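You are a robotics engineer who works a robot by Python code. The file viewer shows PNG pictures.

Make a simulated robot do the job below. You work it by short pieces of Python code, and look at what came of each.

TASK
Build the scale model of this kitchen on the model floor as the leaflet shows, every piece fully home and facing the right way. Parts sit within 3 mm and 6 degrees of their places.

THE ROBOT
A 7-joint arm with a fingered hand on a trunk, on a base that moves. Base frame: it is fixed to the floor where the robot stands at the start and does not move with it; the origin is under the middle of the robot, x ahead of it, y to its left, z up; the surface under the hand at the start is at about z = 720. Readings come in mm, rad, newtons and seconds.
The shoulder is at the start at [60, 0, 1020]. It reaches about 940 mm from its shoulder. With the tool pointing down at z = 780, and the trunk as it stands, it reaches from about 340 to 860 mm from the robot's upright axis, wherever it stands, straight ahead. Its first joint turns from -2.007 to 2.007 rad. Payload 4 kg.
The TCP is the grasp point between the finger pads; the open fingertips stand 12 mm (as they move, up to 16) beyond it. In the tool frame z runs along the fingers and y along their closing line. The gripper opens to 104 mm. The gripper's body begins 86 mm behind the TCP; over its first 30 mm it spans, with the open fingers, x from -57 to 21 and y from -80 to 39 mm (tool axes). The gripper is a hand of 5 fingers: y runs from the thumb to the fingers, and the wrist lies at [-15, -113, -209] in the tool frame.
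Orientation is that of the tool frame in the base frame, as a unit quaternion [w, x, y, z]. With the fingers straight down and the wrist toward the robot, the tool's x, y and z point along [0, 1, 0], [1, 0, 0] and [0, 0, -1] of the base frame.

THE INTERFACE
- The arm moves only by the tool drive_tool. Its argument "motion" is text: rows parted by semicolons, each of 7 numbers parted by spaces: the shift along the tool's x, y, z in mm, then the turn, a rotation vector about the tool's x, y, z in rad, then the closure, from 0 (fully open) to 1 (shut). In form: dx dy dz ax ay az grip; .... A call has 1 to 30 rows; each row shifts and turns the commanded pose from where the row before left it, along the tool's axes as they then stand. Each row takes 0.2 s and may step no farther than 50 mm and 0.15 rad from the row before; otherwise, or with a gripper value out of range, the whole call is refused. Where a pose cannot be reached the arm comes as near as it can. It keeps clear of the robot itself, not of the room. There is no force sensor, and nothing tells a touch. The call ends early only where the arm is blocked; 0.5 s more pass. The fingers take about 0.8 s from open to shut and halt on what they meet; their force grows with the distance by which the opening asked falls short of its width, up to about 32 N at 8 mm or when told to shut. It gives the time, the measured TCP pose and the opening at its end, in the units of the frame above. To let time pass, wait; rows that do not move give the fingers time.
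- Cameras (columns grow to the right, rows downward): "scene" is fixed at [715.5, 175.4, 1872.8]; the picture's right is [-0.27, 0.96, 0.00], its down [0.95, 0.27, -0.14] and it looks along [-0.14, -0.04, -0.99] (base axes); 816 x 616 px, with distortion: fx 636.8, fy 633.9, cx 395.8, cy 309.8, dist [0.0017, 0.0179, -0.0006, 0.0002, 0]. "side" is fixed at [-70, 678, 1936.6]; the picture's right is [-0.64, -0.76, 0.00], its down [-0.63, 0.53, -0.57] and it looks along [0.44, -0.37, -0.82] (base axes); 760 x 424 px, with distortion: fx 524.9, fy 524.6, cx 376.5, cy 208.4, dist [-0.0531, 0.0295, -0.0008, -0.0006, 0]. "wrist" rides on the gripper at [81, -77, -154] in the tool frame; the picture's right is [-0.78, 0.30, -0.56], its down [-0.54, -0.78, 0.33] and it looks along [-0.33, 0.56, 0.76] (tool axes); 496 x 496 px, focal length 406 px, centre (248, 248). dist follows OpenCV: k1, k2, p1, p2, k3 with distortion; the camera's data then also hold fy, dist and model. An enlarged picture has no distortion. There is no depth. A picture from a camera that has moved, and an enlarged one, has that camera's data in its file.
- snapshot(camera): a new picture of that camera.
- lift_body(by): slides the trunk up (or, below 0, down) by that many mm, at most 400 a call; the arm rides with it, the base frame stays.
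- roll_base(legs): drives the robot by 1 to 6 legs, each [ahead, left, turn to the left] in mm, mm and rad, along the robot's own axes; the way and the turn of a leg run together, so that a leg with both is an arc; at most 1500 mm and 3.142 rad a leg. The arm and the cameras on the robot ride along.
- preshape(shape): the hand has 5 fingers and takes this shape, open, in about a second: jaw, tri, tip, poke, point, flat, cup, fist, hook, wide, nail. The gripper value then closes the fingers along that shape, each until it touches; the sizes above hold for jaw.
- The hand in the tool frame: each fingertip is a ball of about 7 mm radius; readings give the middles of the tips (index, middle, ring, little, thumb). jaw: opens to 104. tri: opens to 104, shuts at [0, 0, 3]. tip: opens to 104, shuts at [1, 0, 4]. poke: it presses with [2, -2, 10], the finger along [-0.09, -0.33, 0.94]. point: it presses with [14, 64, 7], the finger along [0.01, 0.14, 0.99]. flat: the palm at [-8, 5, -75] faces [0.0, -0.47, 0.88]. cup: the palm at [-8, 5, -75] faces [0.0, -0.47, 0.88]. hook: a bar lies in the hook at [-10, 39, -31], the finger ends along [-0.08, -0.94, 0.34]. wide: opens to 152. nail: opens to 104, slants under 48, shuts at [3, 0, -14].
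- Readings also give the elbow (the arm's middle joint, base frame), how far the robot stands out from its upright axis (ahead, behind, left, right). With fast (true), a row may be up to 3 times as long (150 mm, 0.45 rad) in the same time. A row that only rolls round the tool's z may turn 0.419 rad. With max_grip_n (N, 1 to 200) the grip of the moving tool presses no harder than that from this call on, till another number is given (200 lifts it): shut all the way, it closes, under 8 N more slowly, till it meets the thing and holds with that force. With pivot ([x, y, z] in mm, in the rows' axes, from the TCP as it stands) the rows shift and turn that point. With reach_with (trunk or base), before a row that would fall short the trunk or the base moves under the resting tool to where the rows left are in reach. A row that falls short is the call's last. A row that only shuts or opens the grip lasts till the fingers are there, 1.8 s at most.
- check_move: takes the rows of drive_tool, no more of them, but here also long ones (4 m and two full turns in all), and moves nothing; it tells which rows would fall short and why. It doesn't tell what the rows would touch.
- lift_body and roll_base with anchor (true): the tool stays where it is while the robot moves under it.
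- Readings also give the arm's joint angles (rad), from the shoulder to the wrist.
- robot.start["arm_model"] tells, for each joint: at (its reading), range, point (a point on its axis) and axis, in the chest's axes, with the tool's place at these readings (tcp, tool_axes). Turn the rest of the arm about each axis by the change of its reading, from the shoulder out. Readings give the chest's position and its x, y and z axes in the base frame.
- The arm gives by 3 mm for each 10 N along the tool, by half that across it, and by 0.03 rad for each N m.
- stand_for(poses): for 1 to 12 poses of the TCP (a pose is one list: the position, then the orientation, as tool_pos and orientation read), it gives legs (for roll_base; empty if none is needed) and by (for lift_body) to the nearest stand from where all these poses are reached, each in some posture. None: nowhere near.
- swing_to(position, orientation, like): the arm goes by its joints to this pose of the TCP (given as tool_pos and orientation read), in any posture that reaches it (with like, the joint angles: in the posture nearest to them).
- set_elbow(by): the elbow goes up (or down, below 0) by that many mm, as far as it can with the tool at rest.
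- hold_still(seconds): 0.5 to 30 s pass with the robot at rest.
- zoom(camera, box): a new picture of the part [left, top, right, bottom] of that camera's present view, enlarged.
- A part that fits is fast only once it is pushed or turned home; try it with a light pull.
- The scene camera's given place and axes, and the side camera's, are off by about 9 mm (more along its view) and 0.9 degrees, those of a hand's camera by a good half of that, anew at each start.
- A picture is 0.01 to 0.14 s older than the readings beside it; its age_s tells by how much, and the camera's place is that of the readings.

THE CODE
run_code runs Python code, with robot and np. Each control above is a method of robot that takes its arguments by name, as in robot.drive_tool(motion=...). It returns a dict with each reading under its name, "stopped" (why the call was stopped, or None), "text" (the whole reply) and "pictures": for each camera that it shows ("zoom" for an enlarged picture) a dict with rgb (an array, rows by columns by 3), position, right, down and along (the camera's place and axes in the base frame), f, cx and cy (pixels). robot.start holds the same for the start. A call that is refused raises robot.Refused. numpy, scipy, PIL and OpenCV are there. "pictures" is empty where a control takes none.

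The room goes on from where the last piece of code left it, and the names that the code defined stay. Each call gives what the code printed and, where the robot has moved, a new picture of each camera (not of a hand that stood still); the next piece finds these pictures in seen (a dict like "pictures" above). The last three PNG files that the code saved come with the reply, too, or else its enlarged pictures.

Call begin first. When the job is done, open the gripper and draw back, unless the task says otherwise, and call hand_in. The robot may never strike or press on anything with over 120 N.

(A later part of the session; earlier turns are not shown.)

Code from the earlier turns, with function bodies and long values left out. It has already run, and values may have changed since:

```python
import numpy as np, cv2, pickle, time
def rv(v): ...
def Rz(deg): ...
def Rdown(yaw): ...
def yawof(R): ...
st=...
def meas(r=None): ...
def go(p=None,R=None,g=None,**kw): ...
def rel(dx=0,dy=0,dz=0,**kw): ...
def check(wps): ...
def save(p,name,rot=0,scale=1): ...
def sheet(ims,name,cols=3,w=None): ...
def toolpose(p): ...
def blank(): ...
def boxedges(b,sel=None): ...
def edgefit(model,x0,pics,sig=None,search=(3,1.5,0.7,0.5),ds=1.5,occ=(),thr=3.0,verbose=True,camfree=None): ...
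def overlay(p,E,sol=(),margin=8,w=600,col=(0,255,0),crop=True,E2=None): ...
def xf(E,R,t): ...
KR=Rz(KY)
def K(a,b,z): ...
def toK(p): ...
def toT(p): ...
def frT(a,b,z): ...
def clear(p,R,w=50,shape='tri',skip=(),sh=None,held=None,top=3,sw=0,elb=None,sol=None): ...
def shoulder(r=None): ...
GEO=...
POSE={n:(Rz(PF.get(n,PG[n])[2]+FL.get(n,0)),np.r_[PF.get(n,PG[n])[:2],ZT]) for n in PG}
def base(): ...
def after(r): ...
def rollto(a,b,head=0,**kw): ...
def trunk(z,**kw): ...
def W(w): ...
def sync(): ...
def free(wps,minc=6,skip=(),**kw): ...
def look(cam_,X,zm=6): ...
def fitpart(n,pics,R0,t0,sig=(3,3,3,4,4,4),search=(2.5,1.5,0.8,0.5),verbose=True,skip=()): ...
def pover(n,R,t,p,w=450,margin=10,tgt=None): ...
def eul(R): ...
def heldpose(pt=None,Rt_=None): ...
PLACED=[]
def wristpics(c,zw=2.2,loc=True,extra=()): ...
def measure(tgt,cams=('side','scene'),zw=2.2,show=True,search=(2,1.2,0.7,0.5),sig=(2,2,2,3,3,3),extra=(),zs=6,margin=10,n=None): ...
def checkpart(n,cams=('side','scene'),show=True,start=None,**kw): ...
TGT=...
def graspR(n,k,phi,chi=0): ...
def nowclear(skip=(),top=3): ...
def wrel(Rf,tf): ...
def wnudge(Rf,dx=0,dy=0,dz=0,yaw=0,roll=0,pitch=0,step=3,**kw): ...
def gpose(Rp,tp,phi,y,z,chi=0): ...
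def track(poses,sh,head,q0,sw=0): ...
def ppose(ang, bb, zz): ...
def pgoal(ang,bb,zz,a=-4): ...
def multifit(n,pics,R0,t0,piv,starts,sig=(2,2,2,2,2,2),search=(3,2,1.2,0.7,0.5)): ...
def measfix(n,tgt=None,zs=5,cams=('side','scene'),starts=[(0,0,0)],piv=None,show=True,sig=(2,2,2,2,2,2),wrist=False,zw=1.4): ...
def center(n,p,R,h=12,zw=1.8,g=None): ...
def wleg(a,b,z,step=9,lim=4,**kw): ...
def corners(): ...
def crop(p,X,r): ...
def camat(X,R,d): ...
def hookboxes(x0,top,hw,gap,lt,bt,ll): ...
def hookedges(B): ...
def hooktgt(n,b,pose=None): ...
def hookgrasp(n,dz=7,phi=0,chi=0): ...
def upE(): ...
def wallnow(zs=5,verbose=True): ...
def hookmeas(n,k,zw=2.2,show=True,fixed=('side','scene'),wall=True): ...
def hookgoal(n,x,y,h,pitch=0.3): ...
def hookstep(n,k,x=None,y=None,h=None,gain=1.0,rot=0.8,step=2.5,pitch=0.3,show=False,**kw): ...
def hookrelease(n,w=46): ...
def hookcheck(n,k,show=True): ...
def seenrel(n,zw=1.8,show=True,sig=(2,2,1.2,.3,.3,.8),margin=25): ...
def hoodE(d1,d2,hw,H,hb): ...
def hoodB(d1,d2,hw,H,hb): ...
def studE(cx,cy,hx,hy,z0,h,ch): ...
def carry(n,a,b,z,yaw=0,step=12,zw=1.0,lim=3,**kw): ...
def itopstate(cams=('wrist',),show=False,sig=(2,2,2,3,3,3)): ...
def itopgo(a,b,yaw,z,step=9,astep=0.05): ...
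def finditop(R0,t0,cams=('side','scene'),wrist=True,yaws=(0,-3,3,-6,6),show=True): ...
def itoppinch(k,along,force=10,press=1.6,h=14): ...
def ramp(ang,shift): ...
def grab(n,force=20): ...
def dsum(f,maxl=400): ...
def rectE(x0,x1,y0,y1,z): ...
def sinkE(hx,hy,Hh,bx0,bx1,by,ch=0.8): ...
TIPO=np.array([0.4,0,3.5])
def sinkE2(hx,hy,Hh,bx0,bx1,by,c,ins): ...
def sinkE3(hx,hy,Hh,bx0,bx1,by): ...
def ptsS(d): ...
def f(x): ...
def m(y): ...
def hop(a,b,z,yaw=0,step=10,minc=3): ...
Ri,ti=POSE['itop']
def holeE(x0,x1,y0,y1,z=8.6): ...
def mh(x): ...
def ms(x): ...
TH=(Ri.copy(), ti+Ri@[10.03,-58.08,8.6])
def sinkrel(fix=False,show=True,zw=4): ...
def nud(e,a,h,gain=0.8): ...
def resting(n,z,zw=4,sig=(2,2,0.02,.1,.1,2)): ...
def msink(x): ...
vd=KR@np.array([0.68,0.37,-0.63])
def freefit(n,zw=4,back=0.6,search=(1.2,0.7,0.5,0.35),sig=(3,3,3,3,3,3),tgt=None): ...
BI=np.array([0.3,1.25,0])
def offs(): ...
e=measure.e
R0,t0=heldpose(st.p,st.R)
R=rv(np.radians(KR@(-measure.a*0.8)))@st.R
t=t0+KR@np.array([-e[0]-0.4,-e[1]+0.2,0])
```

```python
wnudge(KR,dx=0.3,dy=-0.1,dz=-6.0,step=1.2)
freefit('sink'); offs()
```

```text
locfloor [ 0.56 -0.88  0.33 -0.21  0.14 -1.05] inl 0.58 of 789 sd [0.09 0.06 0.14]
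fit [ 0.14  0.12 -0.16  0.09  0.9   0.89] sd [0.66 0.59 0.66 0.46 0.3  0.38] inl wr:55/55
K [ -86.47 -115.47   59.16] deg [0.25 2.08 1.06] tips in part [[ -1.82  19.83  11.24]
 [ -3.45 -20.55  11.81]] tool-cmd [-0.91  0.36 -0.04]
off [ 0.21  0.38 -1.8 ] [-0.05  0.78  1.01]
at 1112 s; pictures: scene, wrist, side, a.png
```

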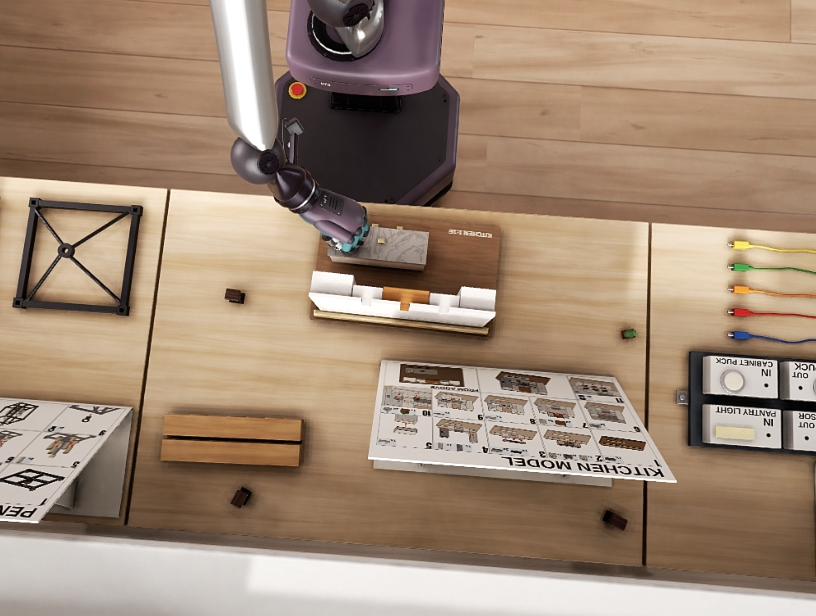

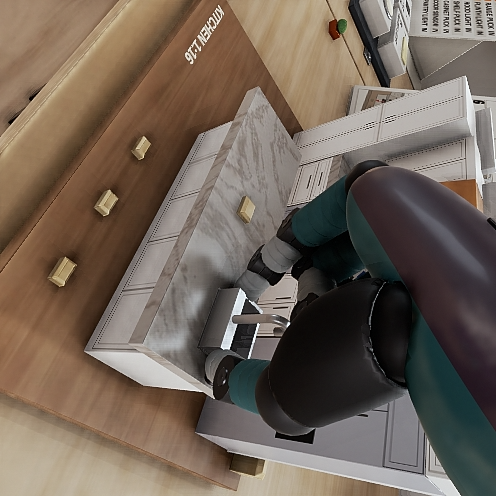

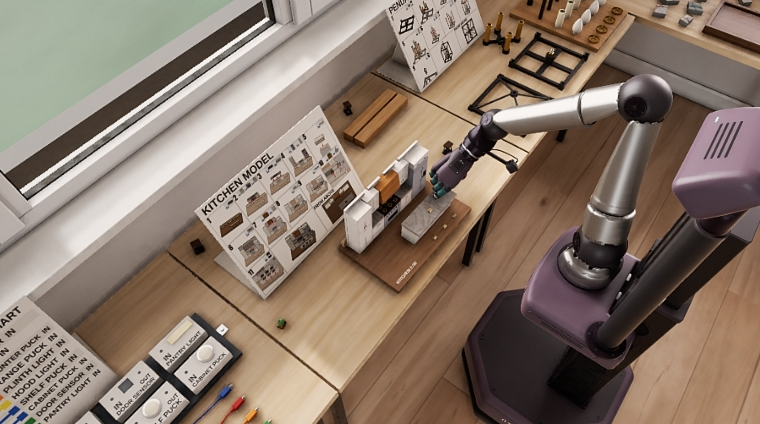

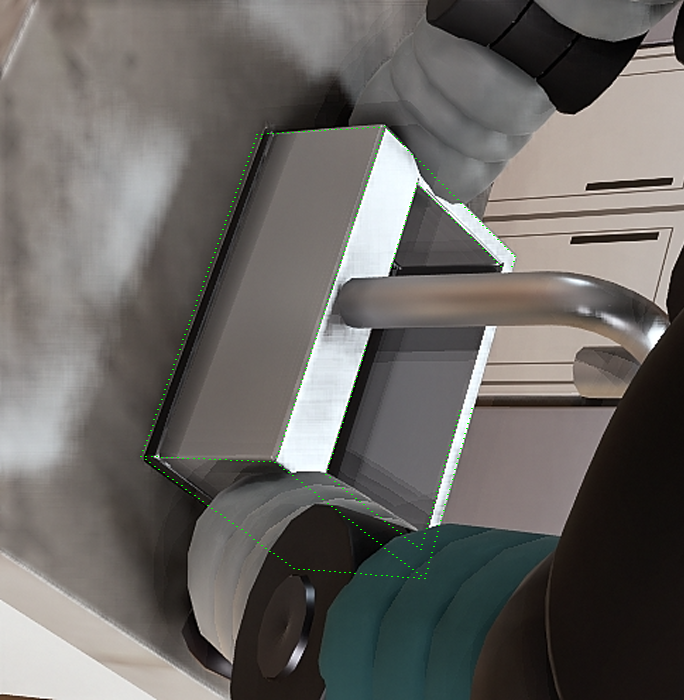

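```python
wnudge(KR,dz=-1.3,step=1)
go(g=W(36),quiet=True); st.held=None
robot.hold_still(seconds=0.6)
rel(dz=3,step=3,quiet=True)
POSE['sink']=(POSE['sink'][0],TH[1]+[0,0,-6.9])
freefit('sink',search=(2.5,1.5,0.8,0.5),sig=(0.7,0.7,3,3,3,3)); offs()
```

```text
locfloor [ 0.58  0.12 -0.72  0.2   0.29 -0.61] inl 0.55 of 820 sd [0.09 0.06 0.13]
fit [-0.23  0.04 -0.63  0.53 -0.84 -0.27] sd [0.37 0.33 0.39 0.3  0.24 0.28] inl wr:88/90
K [ -86.4  -115.5    53.03] deg [0.62 1.15 0.8 ] tips in part [[ -0.78  27.06  17.34]
 [ -3.02 -24.69  18.94]] tool-cmd [-0.32  0.04 -0.86]
off [ 0.29  0.35 -7.93] [ 0.32 -0.15  0.75]
at 1115 s; pictures: scene, wrist, side, a.png
```

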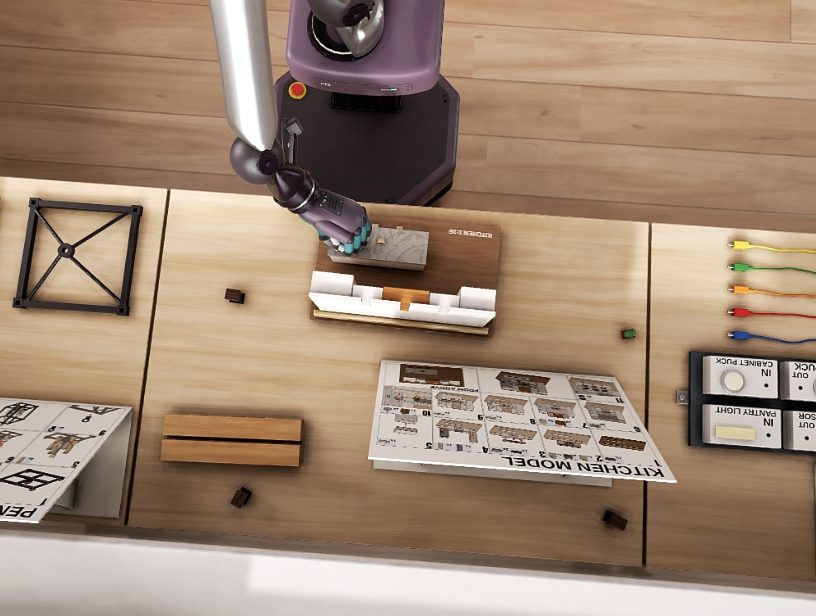

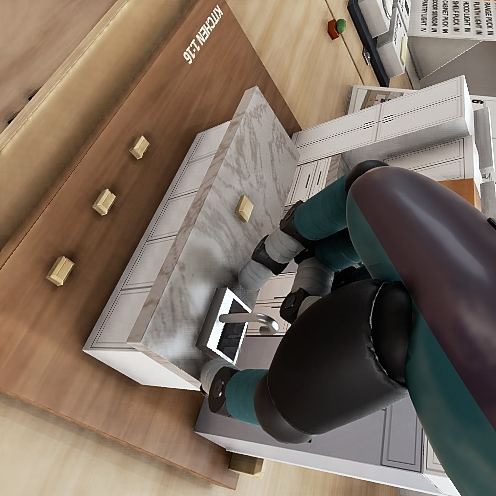

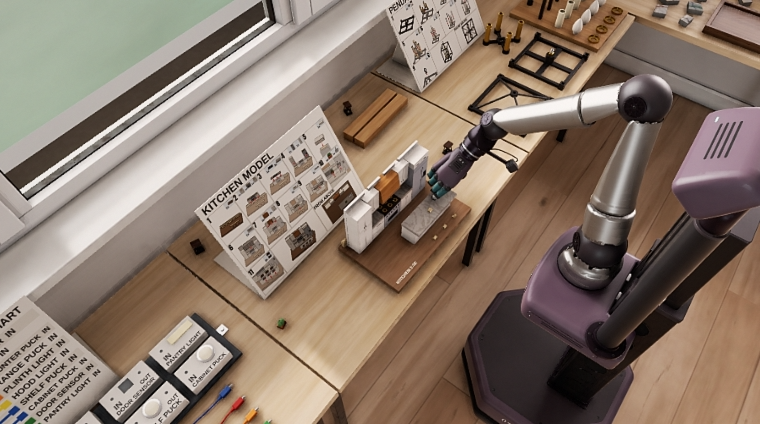

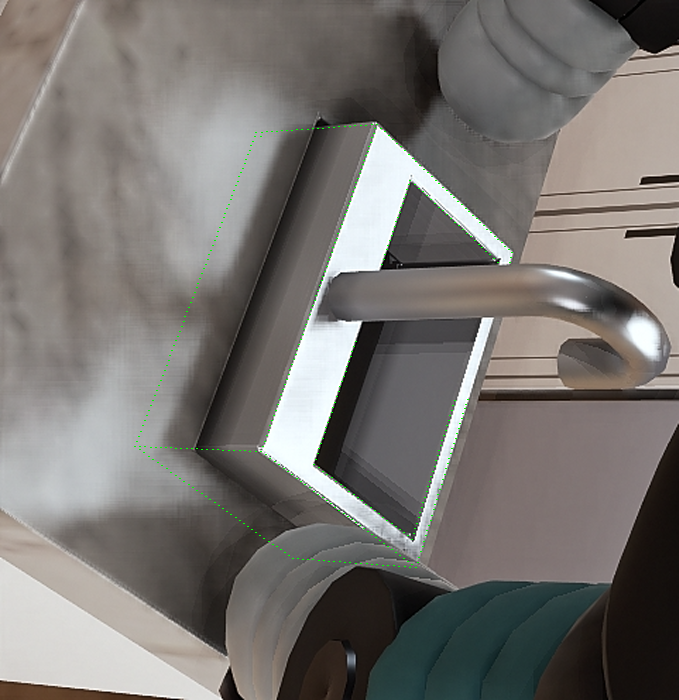

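```python
POSE['sink']=(TH[0].copy(),TH[1]+KR@[0,0.1,-7.3])
rel(dz=8,step=4,quiet=True)
wnudge(KR,dx=-4.5,dy=-0.5,step=5)
go(g=W(12),quiet=True); robot.hold_still(seconds=0.5)
freefit('sink',search=(1.5,0.8,0.5),sig=(0.3,0.3,1,1,1,1)); offs()
```

```text
locfloor [-0.44 -1.13  0.16 -0.83  0.63  0.26] inl 0.54 of 928 sd [0.09 0.05 0.12]
fit [ 0.18 -0.19 -0.44 -0.56  0.93  0.43] sd [0.21 0.21 0.3  0.43 0.74 0.36] inl wr:40/41
K [ -86.27 -115.79   52.81] deg [-0.38  1.06  0.48] tips in part [[ -5.45  13.56  26.06]
 [ -7.05 -13.91  25.74]] tool-cmd [ 0.26  0.57 -1.07]
off [ 0.41  0.05 -8.15] [-0.68 -0.24  0.43]
at 1119 s; pictures: scene, wrist, side, a.png
```

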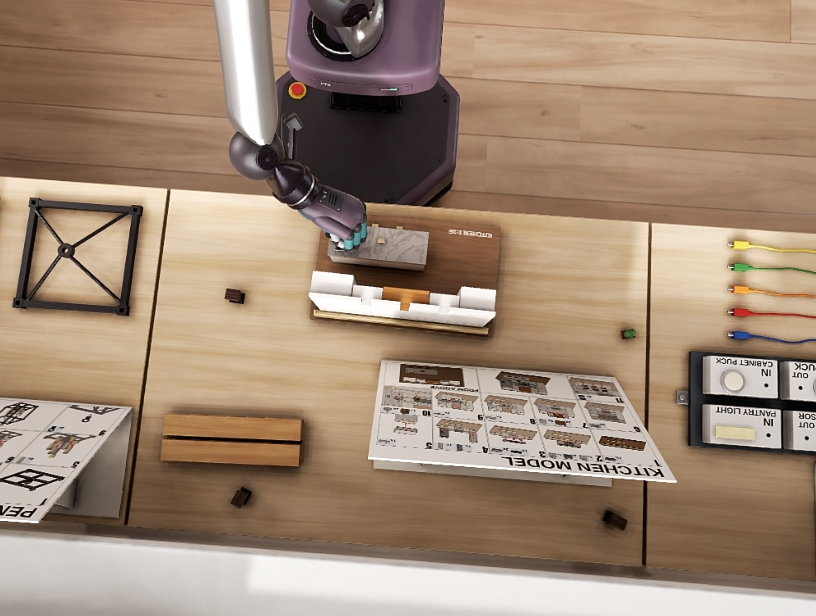

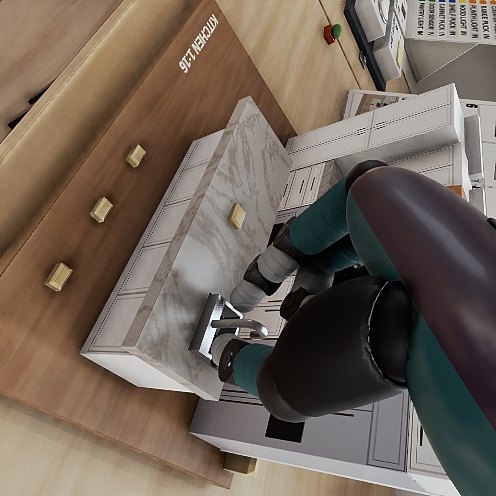

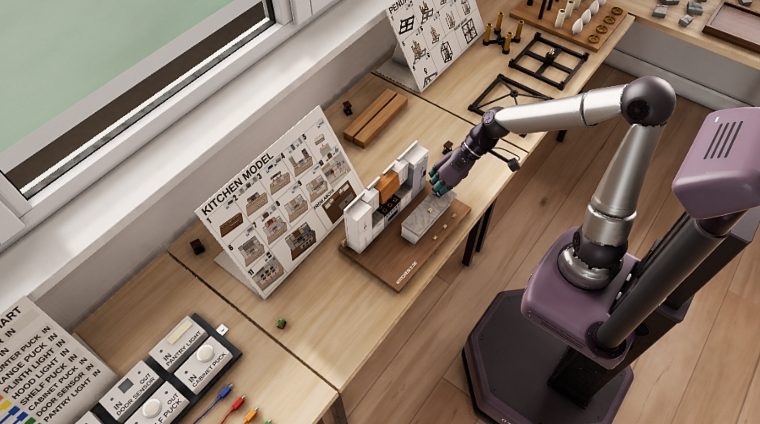

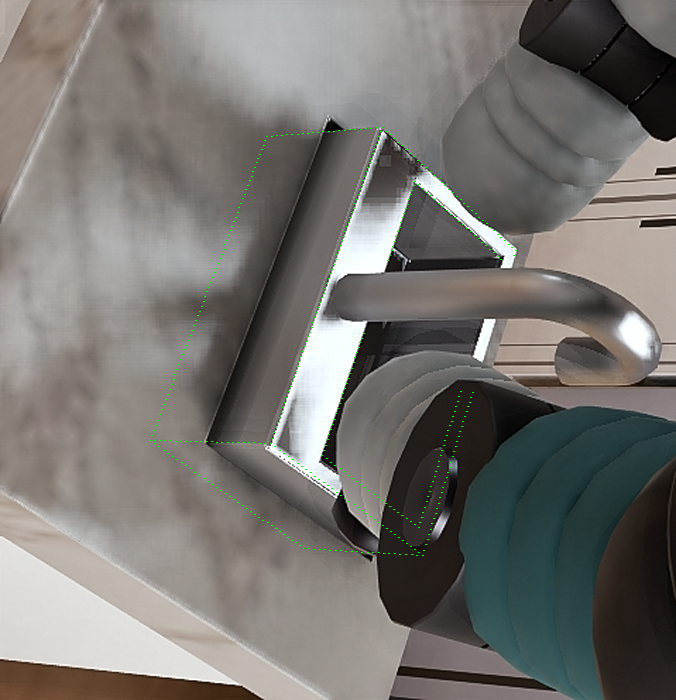

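```python
wnudge(KR,dx=-0.5,dz=-7,step=1.5)
print(st.r['fingertips'],meas()[0]-st.p)
w1=look('wrist',POSE['sink'][1]+[0,0,10],4)
rel(dz=7,step=3,quiet=True)
go(g=W(36),quiet=True)
freefit('sink',search=(1.5,0.8,0.5),sig=(0.3,0.3,1,1,1,1)); offs()
PLACED.append('sink'); TGT['sink']=(TH[0].copy(),TH[1]+[0,0,-7.3])
rel(dz=40,step=10,quiet=True)
free([(st.p+KR@[-70,-20,40],st.R,st.g)],quiet=True)
pp=checkpart('sink',sig=(1,1,2,2,2,2),search=(1.5,0.8,0.5))
save(w1['rgb'],'b.png')
```

```text
[[1.2, 13.5, 3.1], [-9.0, -3.8, -46.6], [-24.8, -7.4, -54.3], [-36.6, -8.6, -62.0], [0.4, -14.5, 3.7]] [-0.47  0.84 -0.6 ]
locfloor [ 0.49  0.97 -0.28 -0.95  0.57  0.18] inl 0.54 of 881 sd [0.09 0.06 0.13]
fit [-0.5   0.45  0.21  1.25  0.15  0.48] sd [0.21 0.18 0.22 0.23 0.23 0.24] inl wr:83/86
K [ -86.29 -114.9    52.62] deg [0.88 0.97 0.97] tips in part [[ -6.21  24.32  25.46]
 [ -8.02 -26.04  26.82]] tool-cmd [ 0.11  0.29 -1.27]
off [ 0.39  0.94 -8.34] [ 0.58 -0.32  0.92]
clear [(34.6, 'sink/hand'), (48.0, 'ofc/hand'), (55.5, 'itop/hand'), (90.2, 'island/hand')]
fit [-0.59 -0.53  0.63 -0.85 -1.55 -0.82] sd [0.11 0.1  0.17 0.63 0.84 0.29] inl si:62/93 sc:75/123
sink off [-0.12  0.4  -0.42] deg [-0.24 -0.44  0.1 ]
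sink T [477.64 -89.28 791.34] yaw 10.5 tilt 0.5
at 1125 s; pictures: scene, wrist, side, a.png, b.png
```

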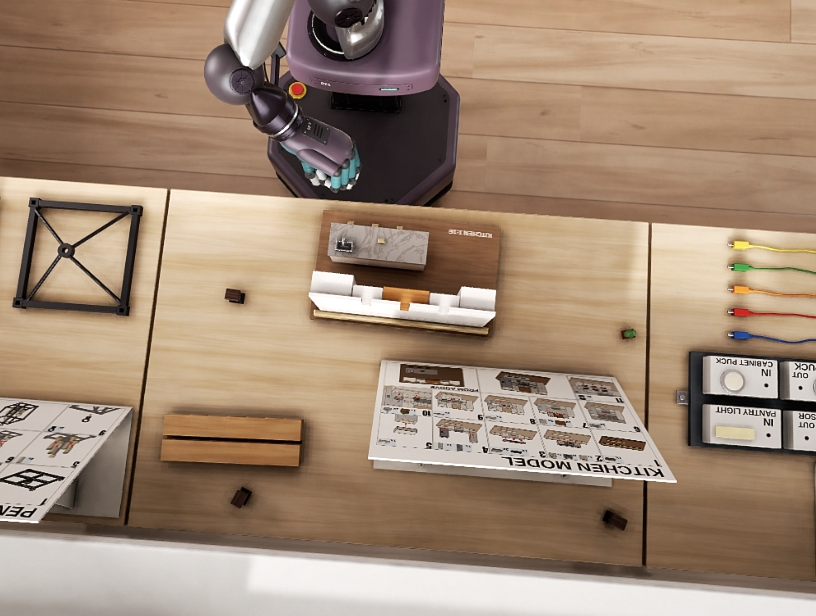

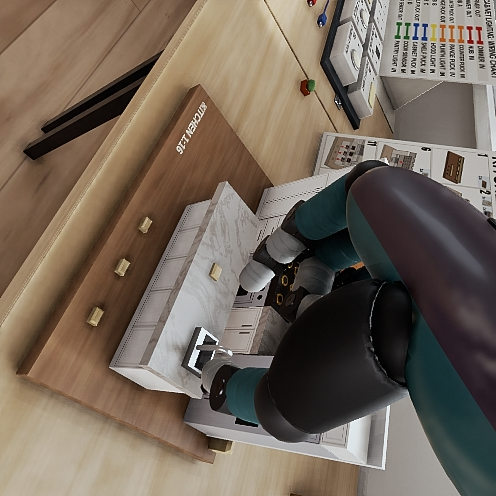

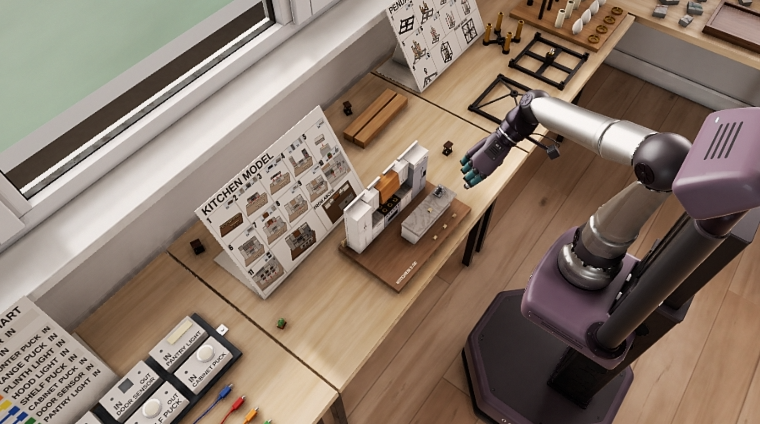

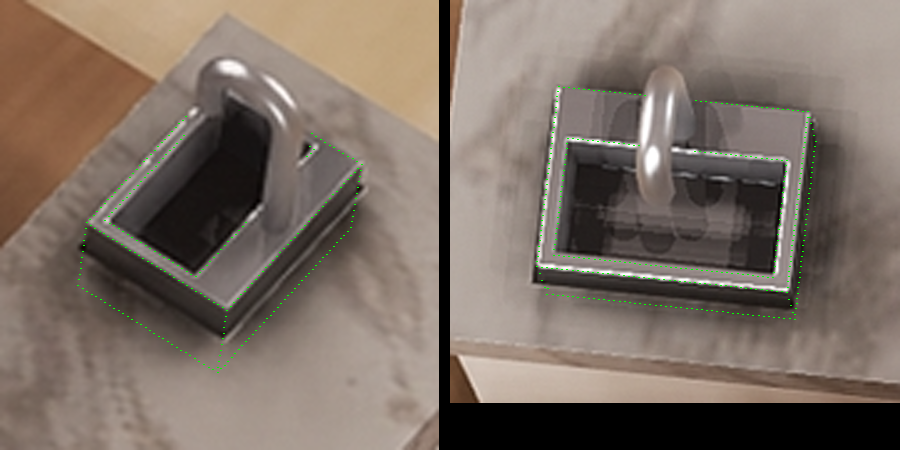

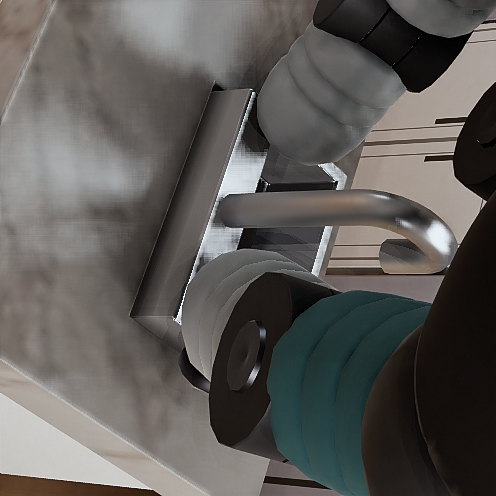

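```python
ims=[]; VP={}
for n in ['plant','stool1','stool2','stool3']:
    R,t=POSE[n]; c=t+[0,0,GEO[n][0][5]/2]
    VP[n]=[look(k,c,6) for k in ('side','scene')]
    ims+=[pover(n,R,t,p,w=450,margin=12) for p in VP[n]]
sheet(ims,'a.png',cols=4)
```

```text
at 1125 s; pictures: a.png
```

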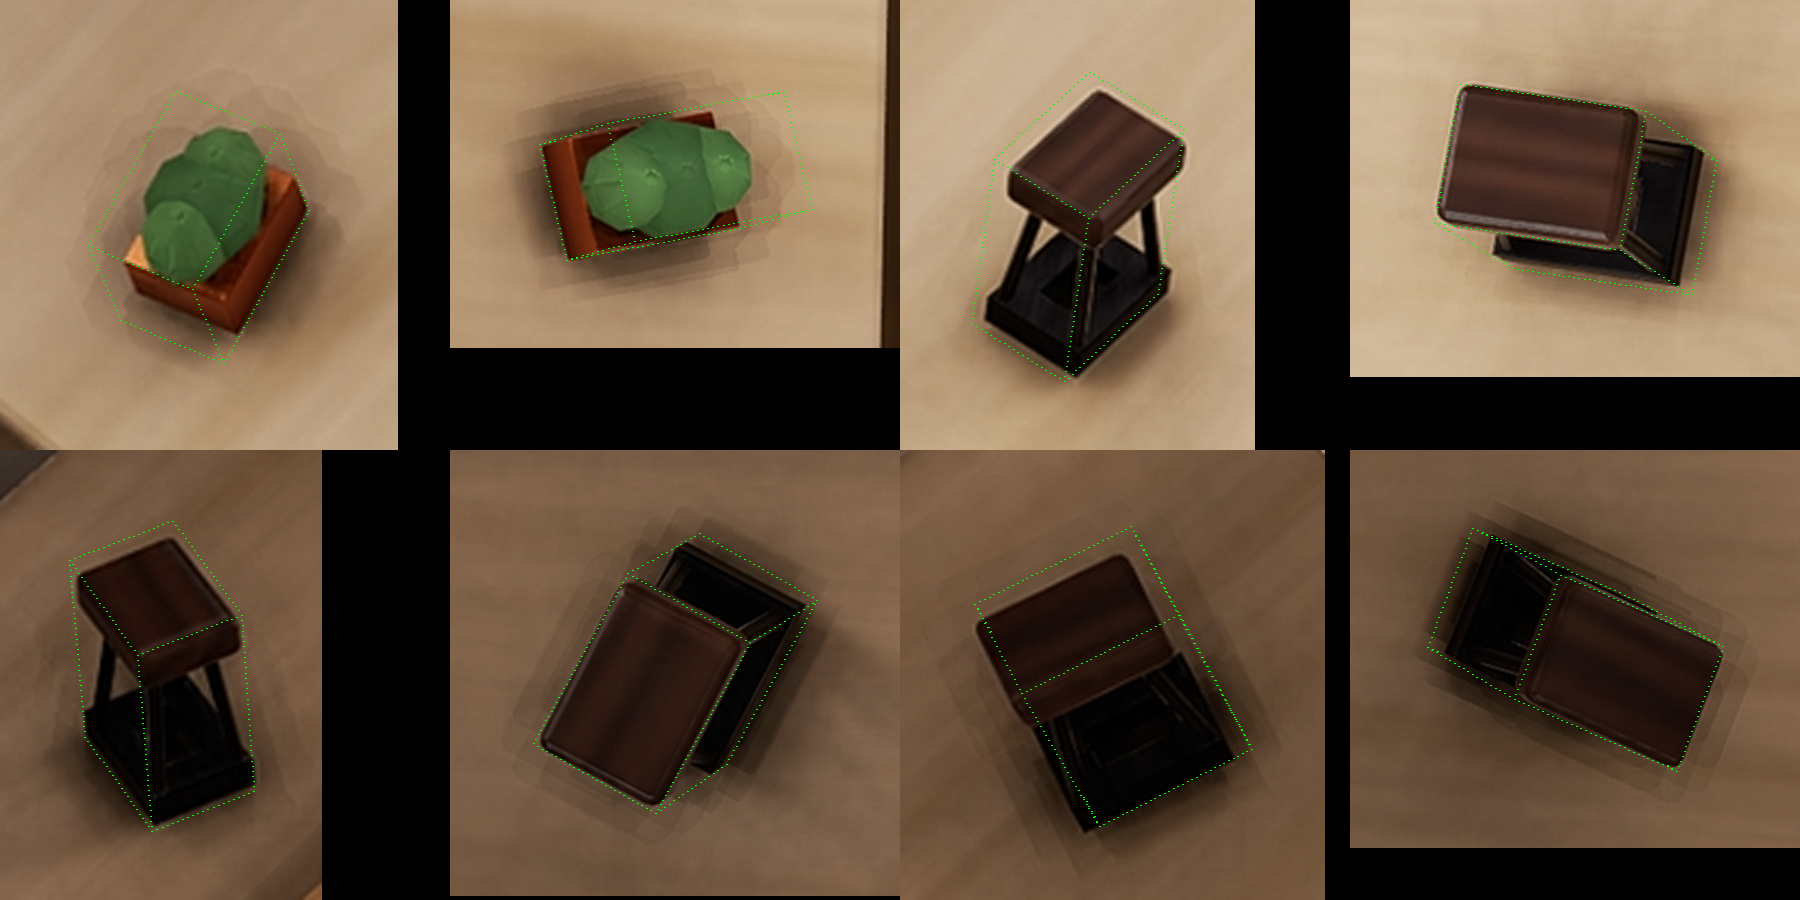

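```python
Rp0,tp0=POSE['plant']
def mpl(x):
    R=Rz(x[2])@Rp0; t=tp0+Rp0@[x[0],x[1],0]
    b=[-x[3],x[3],-x[4],x[4],0,x[5]]
    return xf(np.array(boxedges(b)),R,t),[(R,t,b),(R,t,[-6.5,6.5,-9.5,9.5,x[5]+1.5,21])]
best=[]
for dy in(-1,-2,-3):
  for hh in (9,11):
    x=edgefit(mpl,[0,dy,0,8,10,hh],VP['plant'],sig=[2,2,4,1,1,2],search=(2,1.2,0.7,0.4))
    best.append((sum(edgefit.inl),x))
xp=max(best,key=lambda a:a[0])[1]
ims=[overlay(p,*mpl(xp),margin=14,w=450) for p in VP['plant']]
def stoolE(sx,sy,Hh,th,bx,by,bh,r=1.2):
    E=[]
    # seat: top edges shortened at the rounded corners, lower edges
    for z in (Hh-0.6,Hh-th+0.4):
        E+= [np.array([(s*sx,-sy+r,z),(s*sx,sy-r,z)]) for s in(-1,1)]+[np.array([(-sx+r,s*sy,z),(sx-r,s*sy,z)]) for s in(-1,1)]
    E+=list(boxedges([-bx,bx,-by,by,0,bh]))
    return np.array(E,float)
XS={}
for n in ['stool1','stool2','stool3']:
    R0,t0=POSE[n]
    def mst(x):
        R=Rz(x[2])@R0; t=t0+[x[0],x[1],0]
        return xf(stoolE(*x[3:]),R,t),[(R,t,[-x[3],x[3],-x[4],x[4],x[5]-x[6]+0.4,x[5]-0.6]),(R,t,[-x[7],x[7],-x[8],x[8],0,x[9]])]
    best=[]
    for hh in (36,38,40):
      for dy in (-1,0,1):
        x=edgefit(mst,[0,dy,0,10,13,hh,6,9.5,12.5,5],VP[n],sig=[2,2,3,1,1,3,1.5,1,1,2],search=(2.5,1.5,0.8,0.5),verbose=False)
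        best.append((sum(edgefit.inl),x))
    s_,x=max(best,key=lambda a:a[0]); XS[n]=x; print(n,s_,x)
    ims+=[overlay(p,*mst(x),margin=10,w=450) for p in VP[n]]
sheet(ims,'a.png',cols=4)
```

```text
fit [ 0.12 -2.12  0.23  7.82  9.82 11.33] sd [0.05 0.06 0.32 0.05 0.06 0.25] inl si:57/69 sc:71/87
fit [ 0.11 -2.11  0.23  7.82  9.82 11.42] sd [0.05 0.06 0.32 0.05 0.06 0.26] inl si:57/69 sc:69/87
fit [ 0.12 -2.12  0.24  7.83  9.82 11.34] sd [0.05 0.06 0.32 0.05 0.06 0.25] inl si:57/69 sc:71/87
fit [ 0.11 -2.11  0.22  7.83  9.82 11.42] sd [0.05 0.06 0.31 0.05 0.06 0.26] inl si:57/69 sc:70/88
fit [ 0.12 -2.12  0.22  7.82  9.82 11.37] sd [0.05 0.06 0.32 0.05 0.06 0.26] inl si:57/69 sc:70/87
fit [ 0.11 -2.12  0.24  7.82  9.82 11.42] sd [0.05 0.06 0.32 0.05 0.06 0.26] inl si:57/69 sc:69/87
stool1 1.5435333896872359 [-0.57 -1.99 -0.13  9.93 12.96 37.83  5.73  9.89 13.    5.84]
stool2 1.483992751434612 [ 1.22 -1.15  1.55  9.9  12.9  37.72  6.12 10.   12.99  5.48]
stool3 1.6572794437201217 [ 0.35  2.61 -1.17  9.89 12.74 38.05  6.88 10.   12.98  4.87]
at 1125 s; pictures: a.png
```

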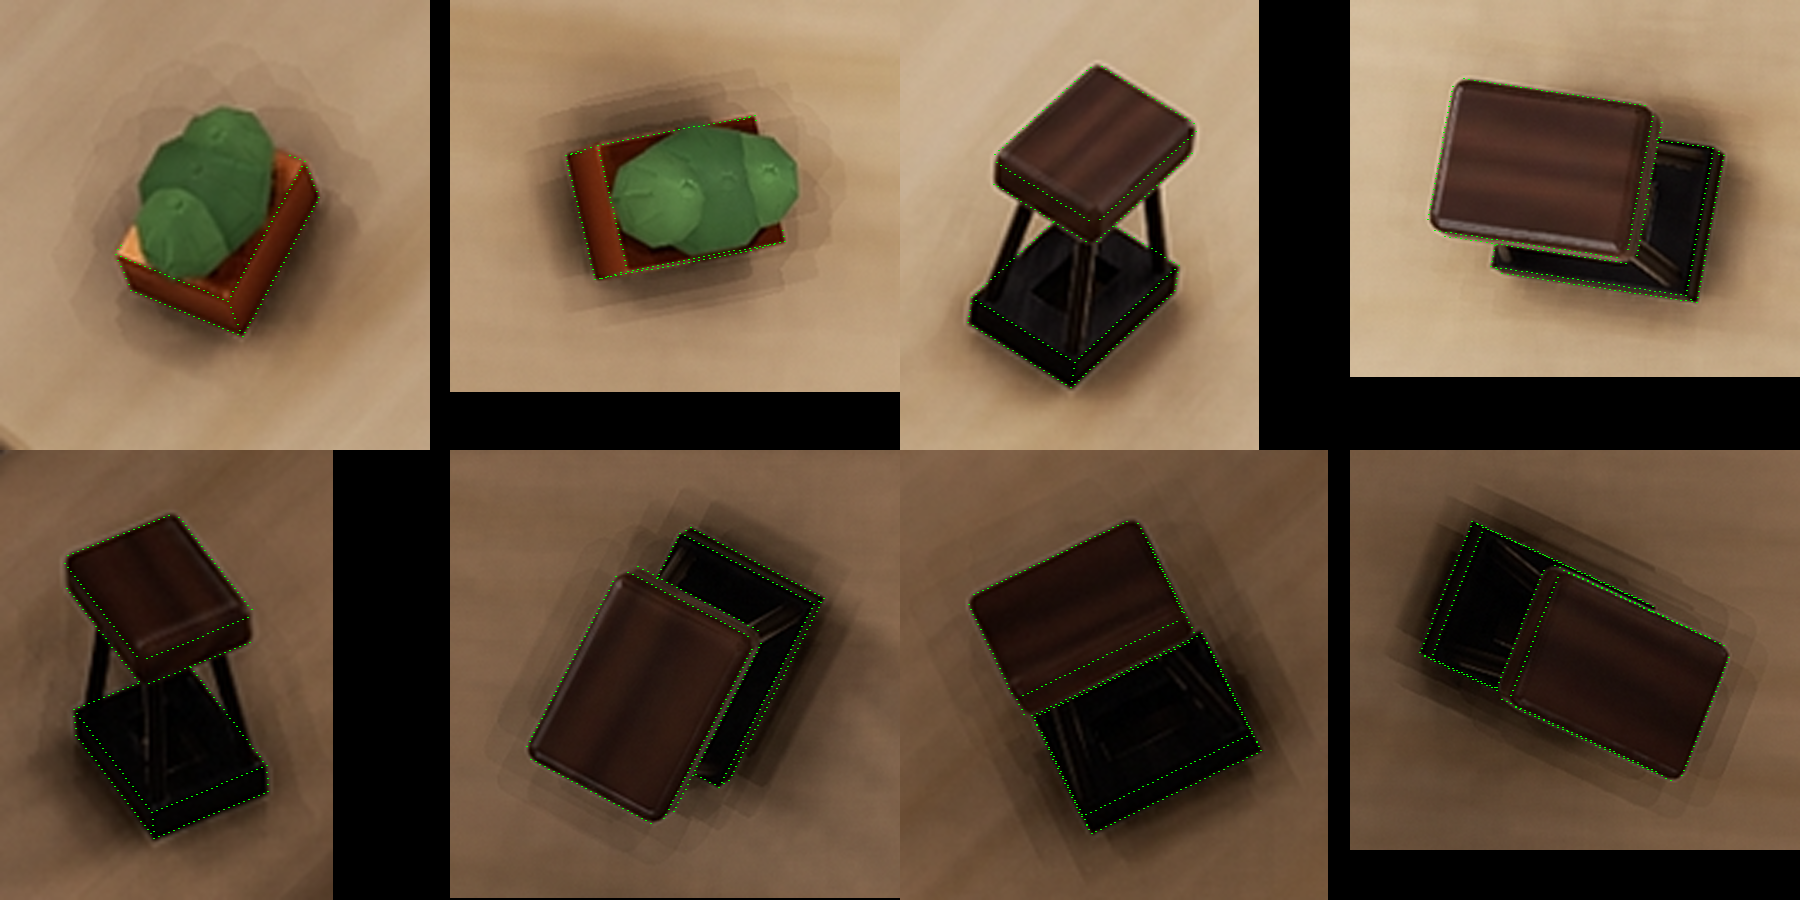

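```python
POSE['plant']=(Rz(xp[2])@Rp0, tp0+Rp0@[xp[0],xp[1],0])
GEO['plant']=[[-7.83,7.83,-9.83,9.83,0,11.2],[-6.5,6.5,-9.5,9.5,12.5,23.5]]
for n in XS:
    R0,t0=POSE[n]; x=XS[n]; POSE[n]=(Rz(x[2])@R0,t0+[x[0],x[1],0])
    GEO[n]=[[-10,10,-13,13,0,37.8]]
TGT['plant']=(Ri.copy(), ti+Ri@[-4.0,4.9,8.6])
print(toK(TGT['plant'][1]), toT(TGT['plant'][1]), toT(POSE['plant'][1]), base())
pA=K(-140,-110,200); RA=Rdown(15)
wps=[(st.p+[0,0,50],st.R,st.g),(pA,RA,st.g)]
print(check(wps)['text'][:200])
free(wps,quiet=True)
print(st.r['joint angles'],st.r['elbow'],st.r['stands out'])
dsum(rollto); dsum(trunk)
blank()
```

```text
[-100.77  -52.88   60.97] [465.82 -26.27 799.07] [588.18 429.57 720.1 ] (array([  29.7, -119.9,    0. ]), np.float64(12.146705256773451))
would fall short: row 3, 4, 5 (row 3: the arm would meet the robot's body; short by 5.0 mm and 0.175 rad; the last pose is in reach with the trunk moved by 50.0 mm; with reach_with the robot looks for a place from which the rows are in reach)
fingertips at the last pose, as now bent (base frame): [[456.0, 18.0, 933.0], [431.0, 2.0, 984.0], [431.0, -14.0, 993.0], [433.0, -25.0, 999.0], [406.0, 5.0, 934.0]]
would fall short: row 3, 4, 5 (row 3: the arm would meet the robot's body; short by 5.0 mm and 0.175 rad; the last pose is in reach with the trunk moved by 50.0 mm; with reach_with the robot looks for
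clear [(96.1, 'sink/hand'), (97.7, 'ofc/hand'), (105.5, 'itop/hand'), (107.4, 'fridge/hand')]
None out of reach, approached as far as the arm can: row 8 (row 8: the arm would meet the robot's body; short by 3.0 mm and 0.122 rad) [ 0.98 -0.31  0.59  2.1   0.95  1.1  -1.78]
Traceback (most recent call last):
  File "code242", line 11, in <module>
    free(wps,quiet=True)
    ~~~~^^^^^^^^^^^^^^^^
Stop: Noneout of reach, approached as far as the arm can: row 8 (row 8: the arm would meet
at 1127 s; pictures: scene, wrist, side
```

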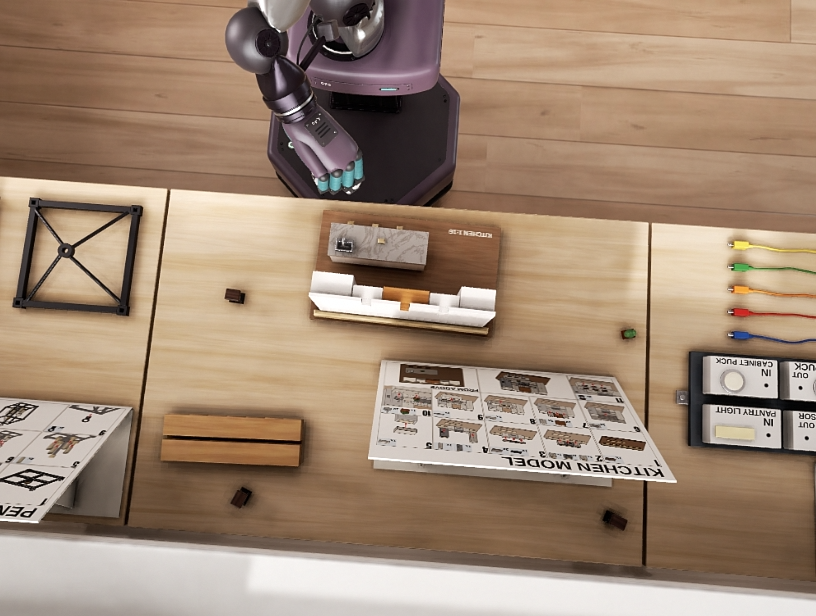

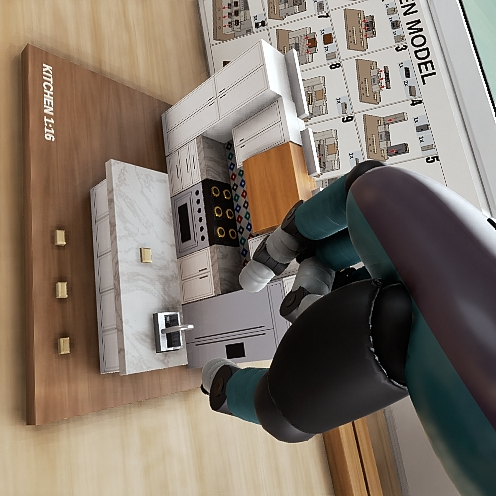

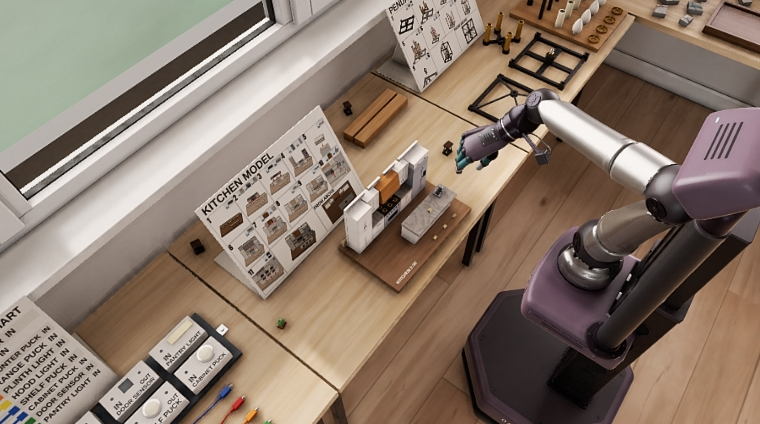

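```python
dsum(rollto); dsum(sync); dsum(after)
sync()
print(toK(st.p), yawof(st.R), nowclear())
r=rollto(-45,130)
print(base(), toK(st.p), st.r['joint angles'])
blank()
```

```text
base call0 unpack_sequence ->('p', 'h') head TY + h - ->dh list0 ->legs 
 abs dh call1 0.7 bool(>) if_false legs .append 0 0 float np .radians dh call1 call1 list3 call1 ('h', 'dh') += ->h 
 frT ('a', 'b') 0 call3 p - Rz h call1 @ ->d 
 np .linalg .norm d call1 3 bool(>) if_false legs .append float d 0 [] call1 float d 1 [] call1 0 list3 call1 
 legs to_bool if_false after robot .roll_base () legs legs map1 kw dict_merge call1 call1 
 print base baseT call0 tcpT toT st .p call1 yawT %.1f yawof st .R call1 TY - % call5 return_const

 meas call0 unpack_sequence st store_attr st store_attr 1 st store_attr return_const

 r st store_attr sync call0 
 r stopped [] to_bool if_false print r text [] call1 Stop r stopped [] call1 raise_varargs return_const
[-155.7  -123.69  207.81] 67.57184419106618 [(119.2, 'sink/hand'), (126.8, 'ofc/hand'), (135.8, 'fridge/hand')]
base (array([-42.4 , 129.46]), np.float64(-0.029304919295634946)) tcpT [359.78 154.13 945.2 ] yawT 55.2
(array([-69.1, 117.4,   0. ]), np.float64(12.3185925953127)) [-212.92  123.78  207.11] [0.977, -0.312, 0.592, 2.096, 0.949, 1.101, -1.78]
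at 1129 s; pictures: scene, wrist, side
```

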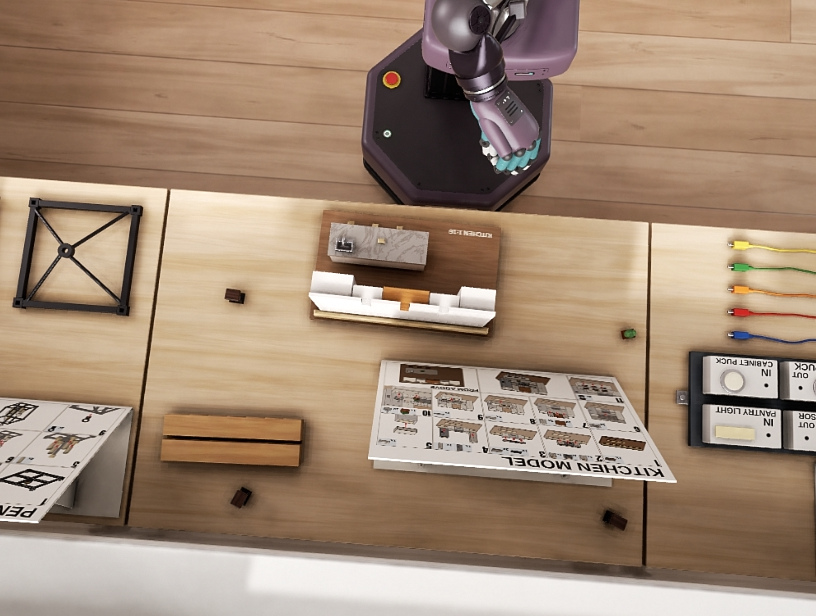

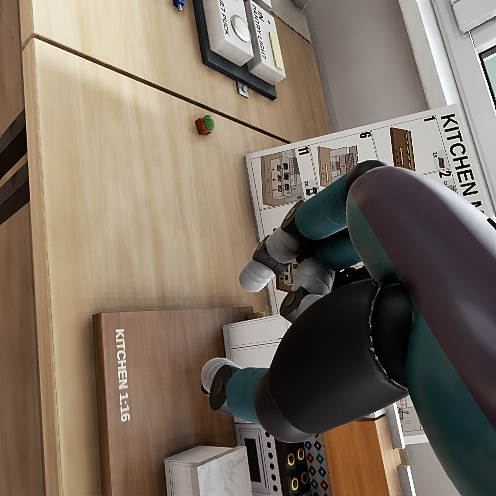

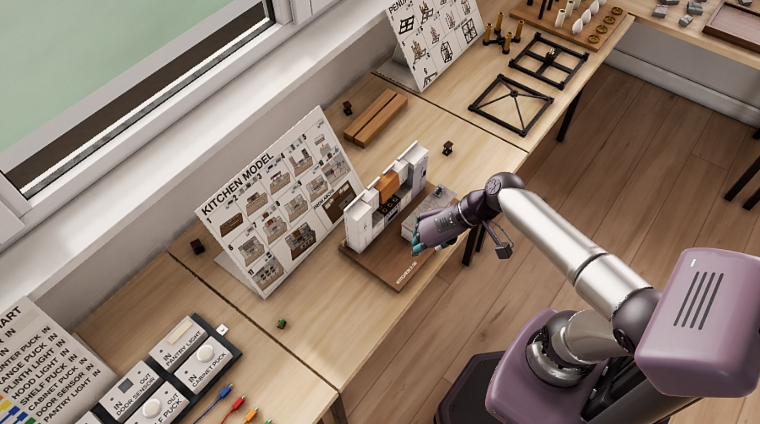

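```python
GEO['sink']=[[-10.87,10.87,-14.7,14.7,0,13.5],[-9.8,6,-2.2,2.2,13.5,36]]
Rp,tp=POSE['plant']; Mloc=np.array([0,0,8.3])
for phi in (0,-10,-15):
    Rg=graspR('plant',0,phi); pg=tp+Rp@Mloc-Rg@TIPO
    Rt2,tt2=TGT['plant']; Rg2=Rt2@Rp.T@Rg; pg2=tt2+Rt2@Mloc-Rg2@TIPO
    print(phi,clear(pg,Rg,28,'tip',skip=('plant',),sh=shoulder()),clear(pg2,Rg2,28,'tip',skip=('plant','itop','island'),sh=shoulder()))
phi=-10
Rg=graspR('plant',0,phi); pg=tp+Rp@Mloc-Rg@TIPO
Rg2=Rt2@Rp.T@Rg; pg2=tt2+Rt2@Mloc-Rg2@TIPO
wps=[(frT(480,330,900),Rg,W(28)),(pg+[0,0,60],Rg,W(28)),(pg,Rg,W(28)),(frT(470,330,850),Rg,W(28)),(pg2+[0,0,40],Rg2,W(28)),(pg2,Rg2,W(28))]
c=check(wps)
if c['text'].startswith('every'):
    free(wps[:2],quiet=True)
    print(st.r['joint angles'],st.r['elbow'])
    w1=look('wrist',tp+[0,0,10],5)
    save(cv2.resize(w1['rgb'],None,fx=1.6,fy=1.6,interpolation=cv2.INTER_CUBIC),'a.png')
else: blank()
```

```text
0 [(0.8, 'table/hand'), (45.9, 'leaflet/hand'), (112.9, 'strut/hand')] [(16.1, 'sink/hand'), (43.4, 'ofc/hand'), (45.5, 'fridge/hand')]
-10 [(0.7, 'table/hand'), (50.7, 'leaflet/hand'), (118.6, 'strut/hand')] [(25.6, 'sink/hand'), (44.5, 'hood/hand'), (44.5, 'ofc/hand')]
-15 [(0.6, 'table/hand'), (53.0, 'leaflet/hand'), (121.9, 'strut/hand')] [(30.4, 'sink/hand'), (44.1, 'hood/hand'), (45.5, 'fridge/hand')]
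would fall short: row 1, 2, 3, 4 (row 1: the arm would meet the robot's body; short by 109.0 mm and 0.367 rad; another posture of the arm reaches the last pose; with reach_with the robot looks for a place from which the rows are in reach)
fingertips at the last pose, as now bent (base frame): [[485.0, 79.0, 807.0], [458.0, 74.0, 859.0], [457.0, 59.0, 871.0], [457.0, 49.0, 878.0], [435.0, 70.0, 808.0]]
at 1129 s; pictures: scene, wrist, side
```

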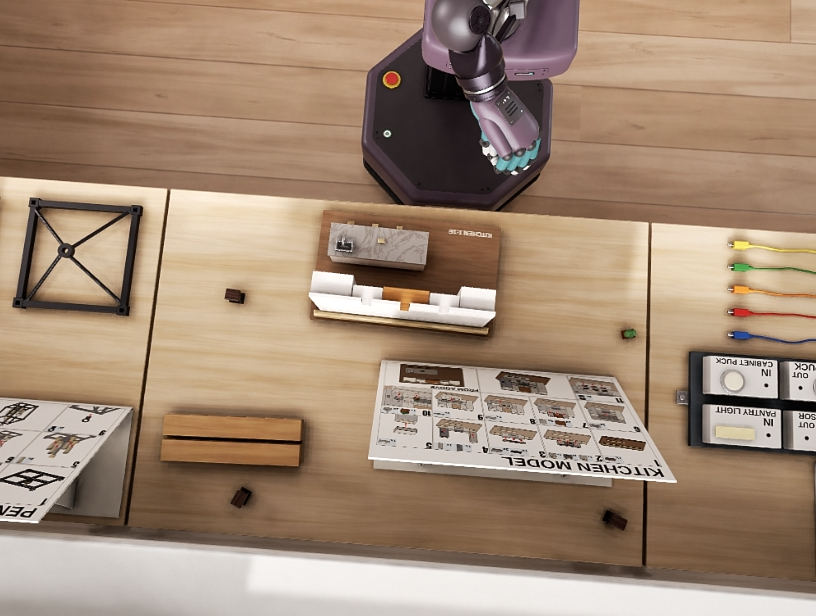

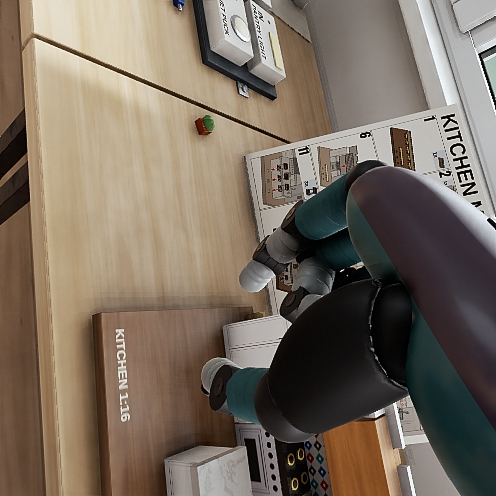

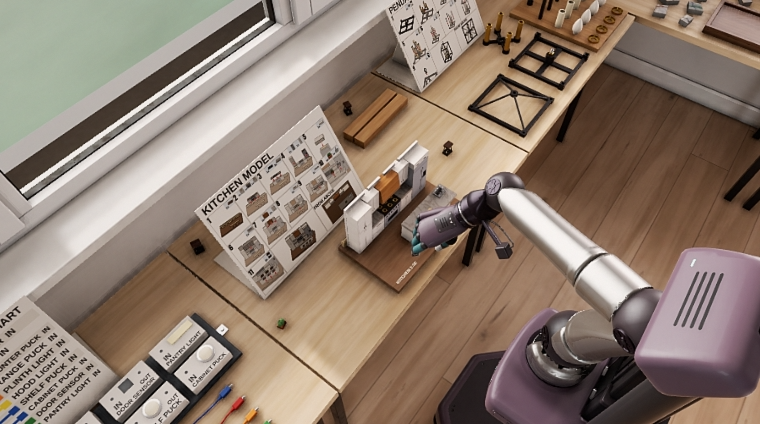

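```python
wps=[(frT(470,200,925),st.R,W(28)),(frT(520,340,880),Rg,W(28)),(pg+[0,0,60],Rg,W(28)),(pg,Rg,W(28)),(frT(490,330,850),Rg,W(28)),(pg2+[0,0,40],Rg2,W(28)),(pg2,Rg2,W(28))]
c=check(wps)
if c['text'].startswith('every'):
    free(wps[:3],quiet=True)
    print(st.r['joint angles'],st.r['elbow'])
    w1=look('wrist',tp+[0,0,10],5)
    save(cv2.resize(w1['rgb'],None,fx=1.6,fy=1.6,interpolation=cv2.INTER_CUBIC),'a.png')
else: blank()
```

```text
every row is in reach
fingertips at the last pose, as now bent (base frame): [[485.0, 79.0, 807.0], [458.0, 74.0, 859.0], [457.0, 59.0, 870.0], [458.0, 49.0, 878.0], [435.0, 70.0, 808.0]]
clear [(39.5, 'plant/hand'), (60.7, 'table/hand'), (78.9, 'leaflet/hand'), (83.7, 'pantry/hand')]
[-0.431, 0.733, 0.236, 1.333, -0.845, 0.651, 0.82] [177.2, 269.7, 1163.7]
at 1133 s; pictures: scene, wrist, side, a.png
```

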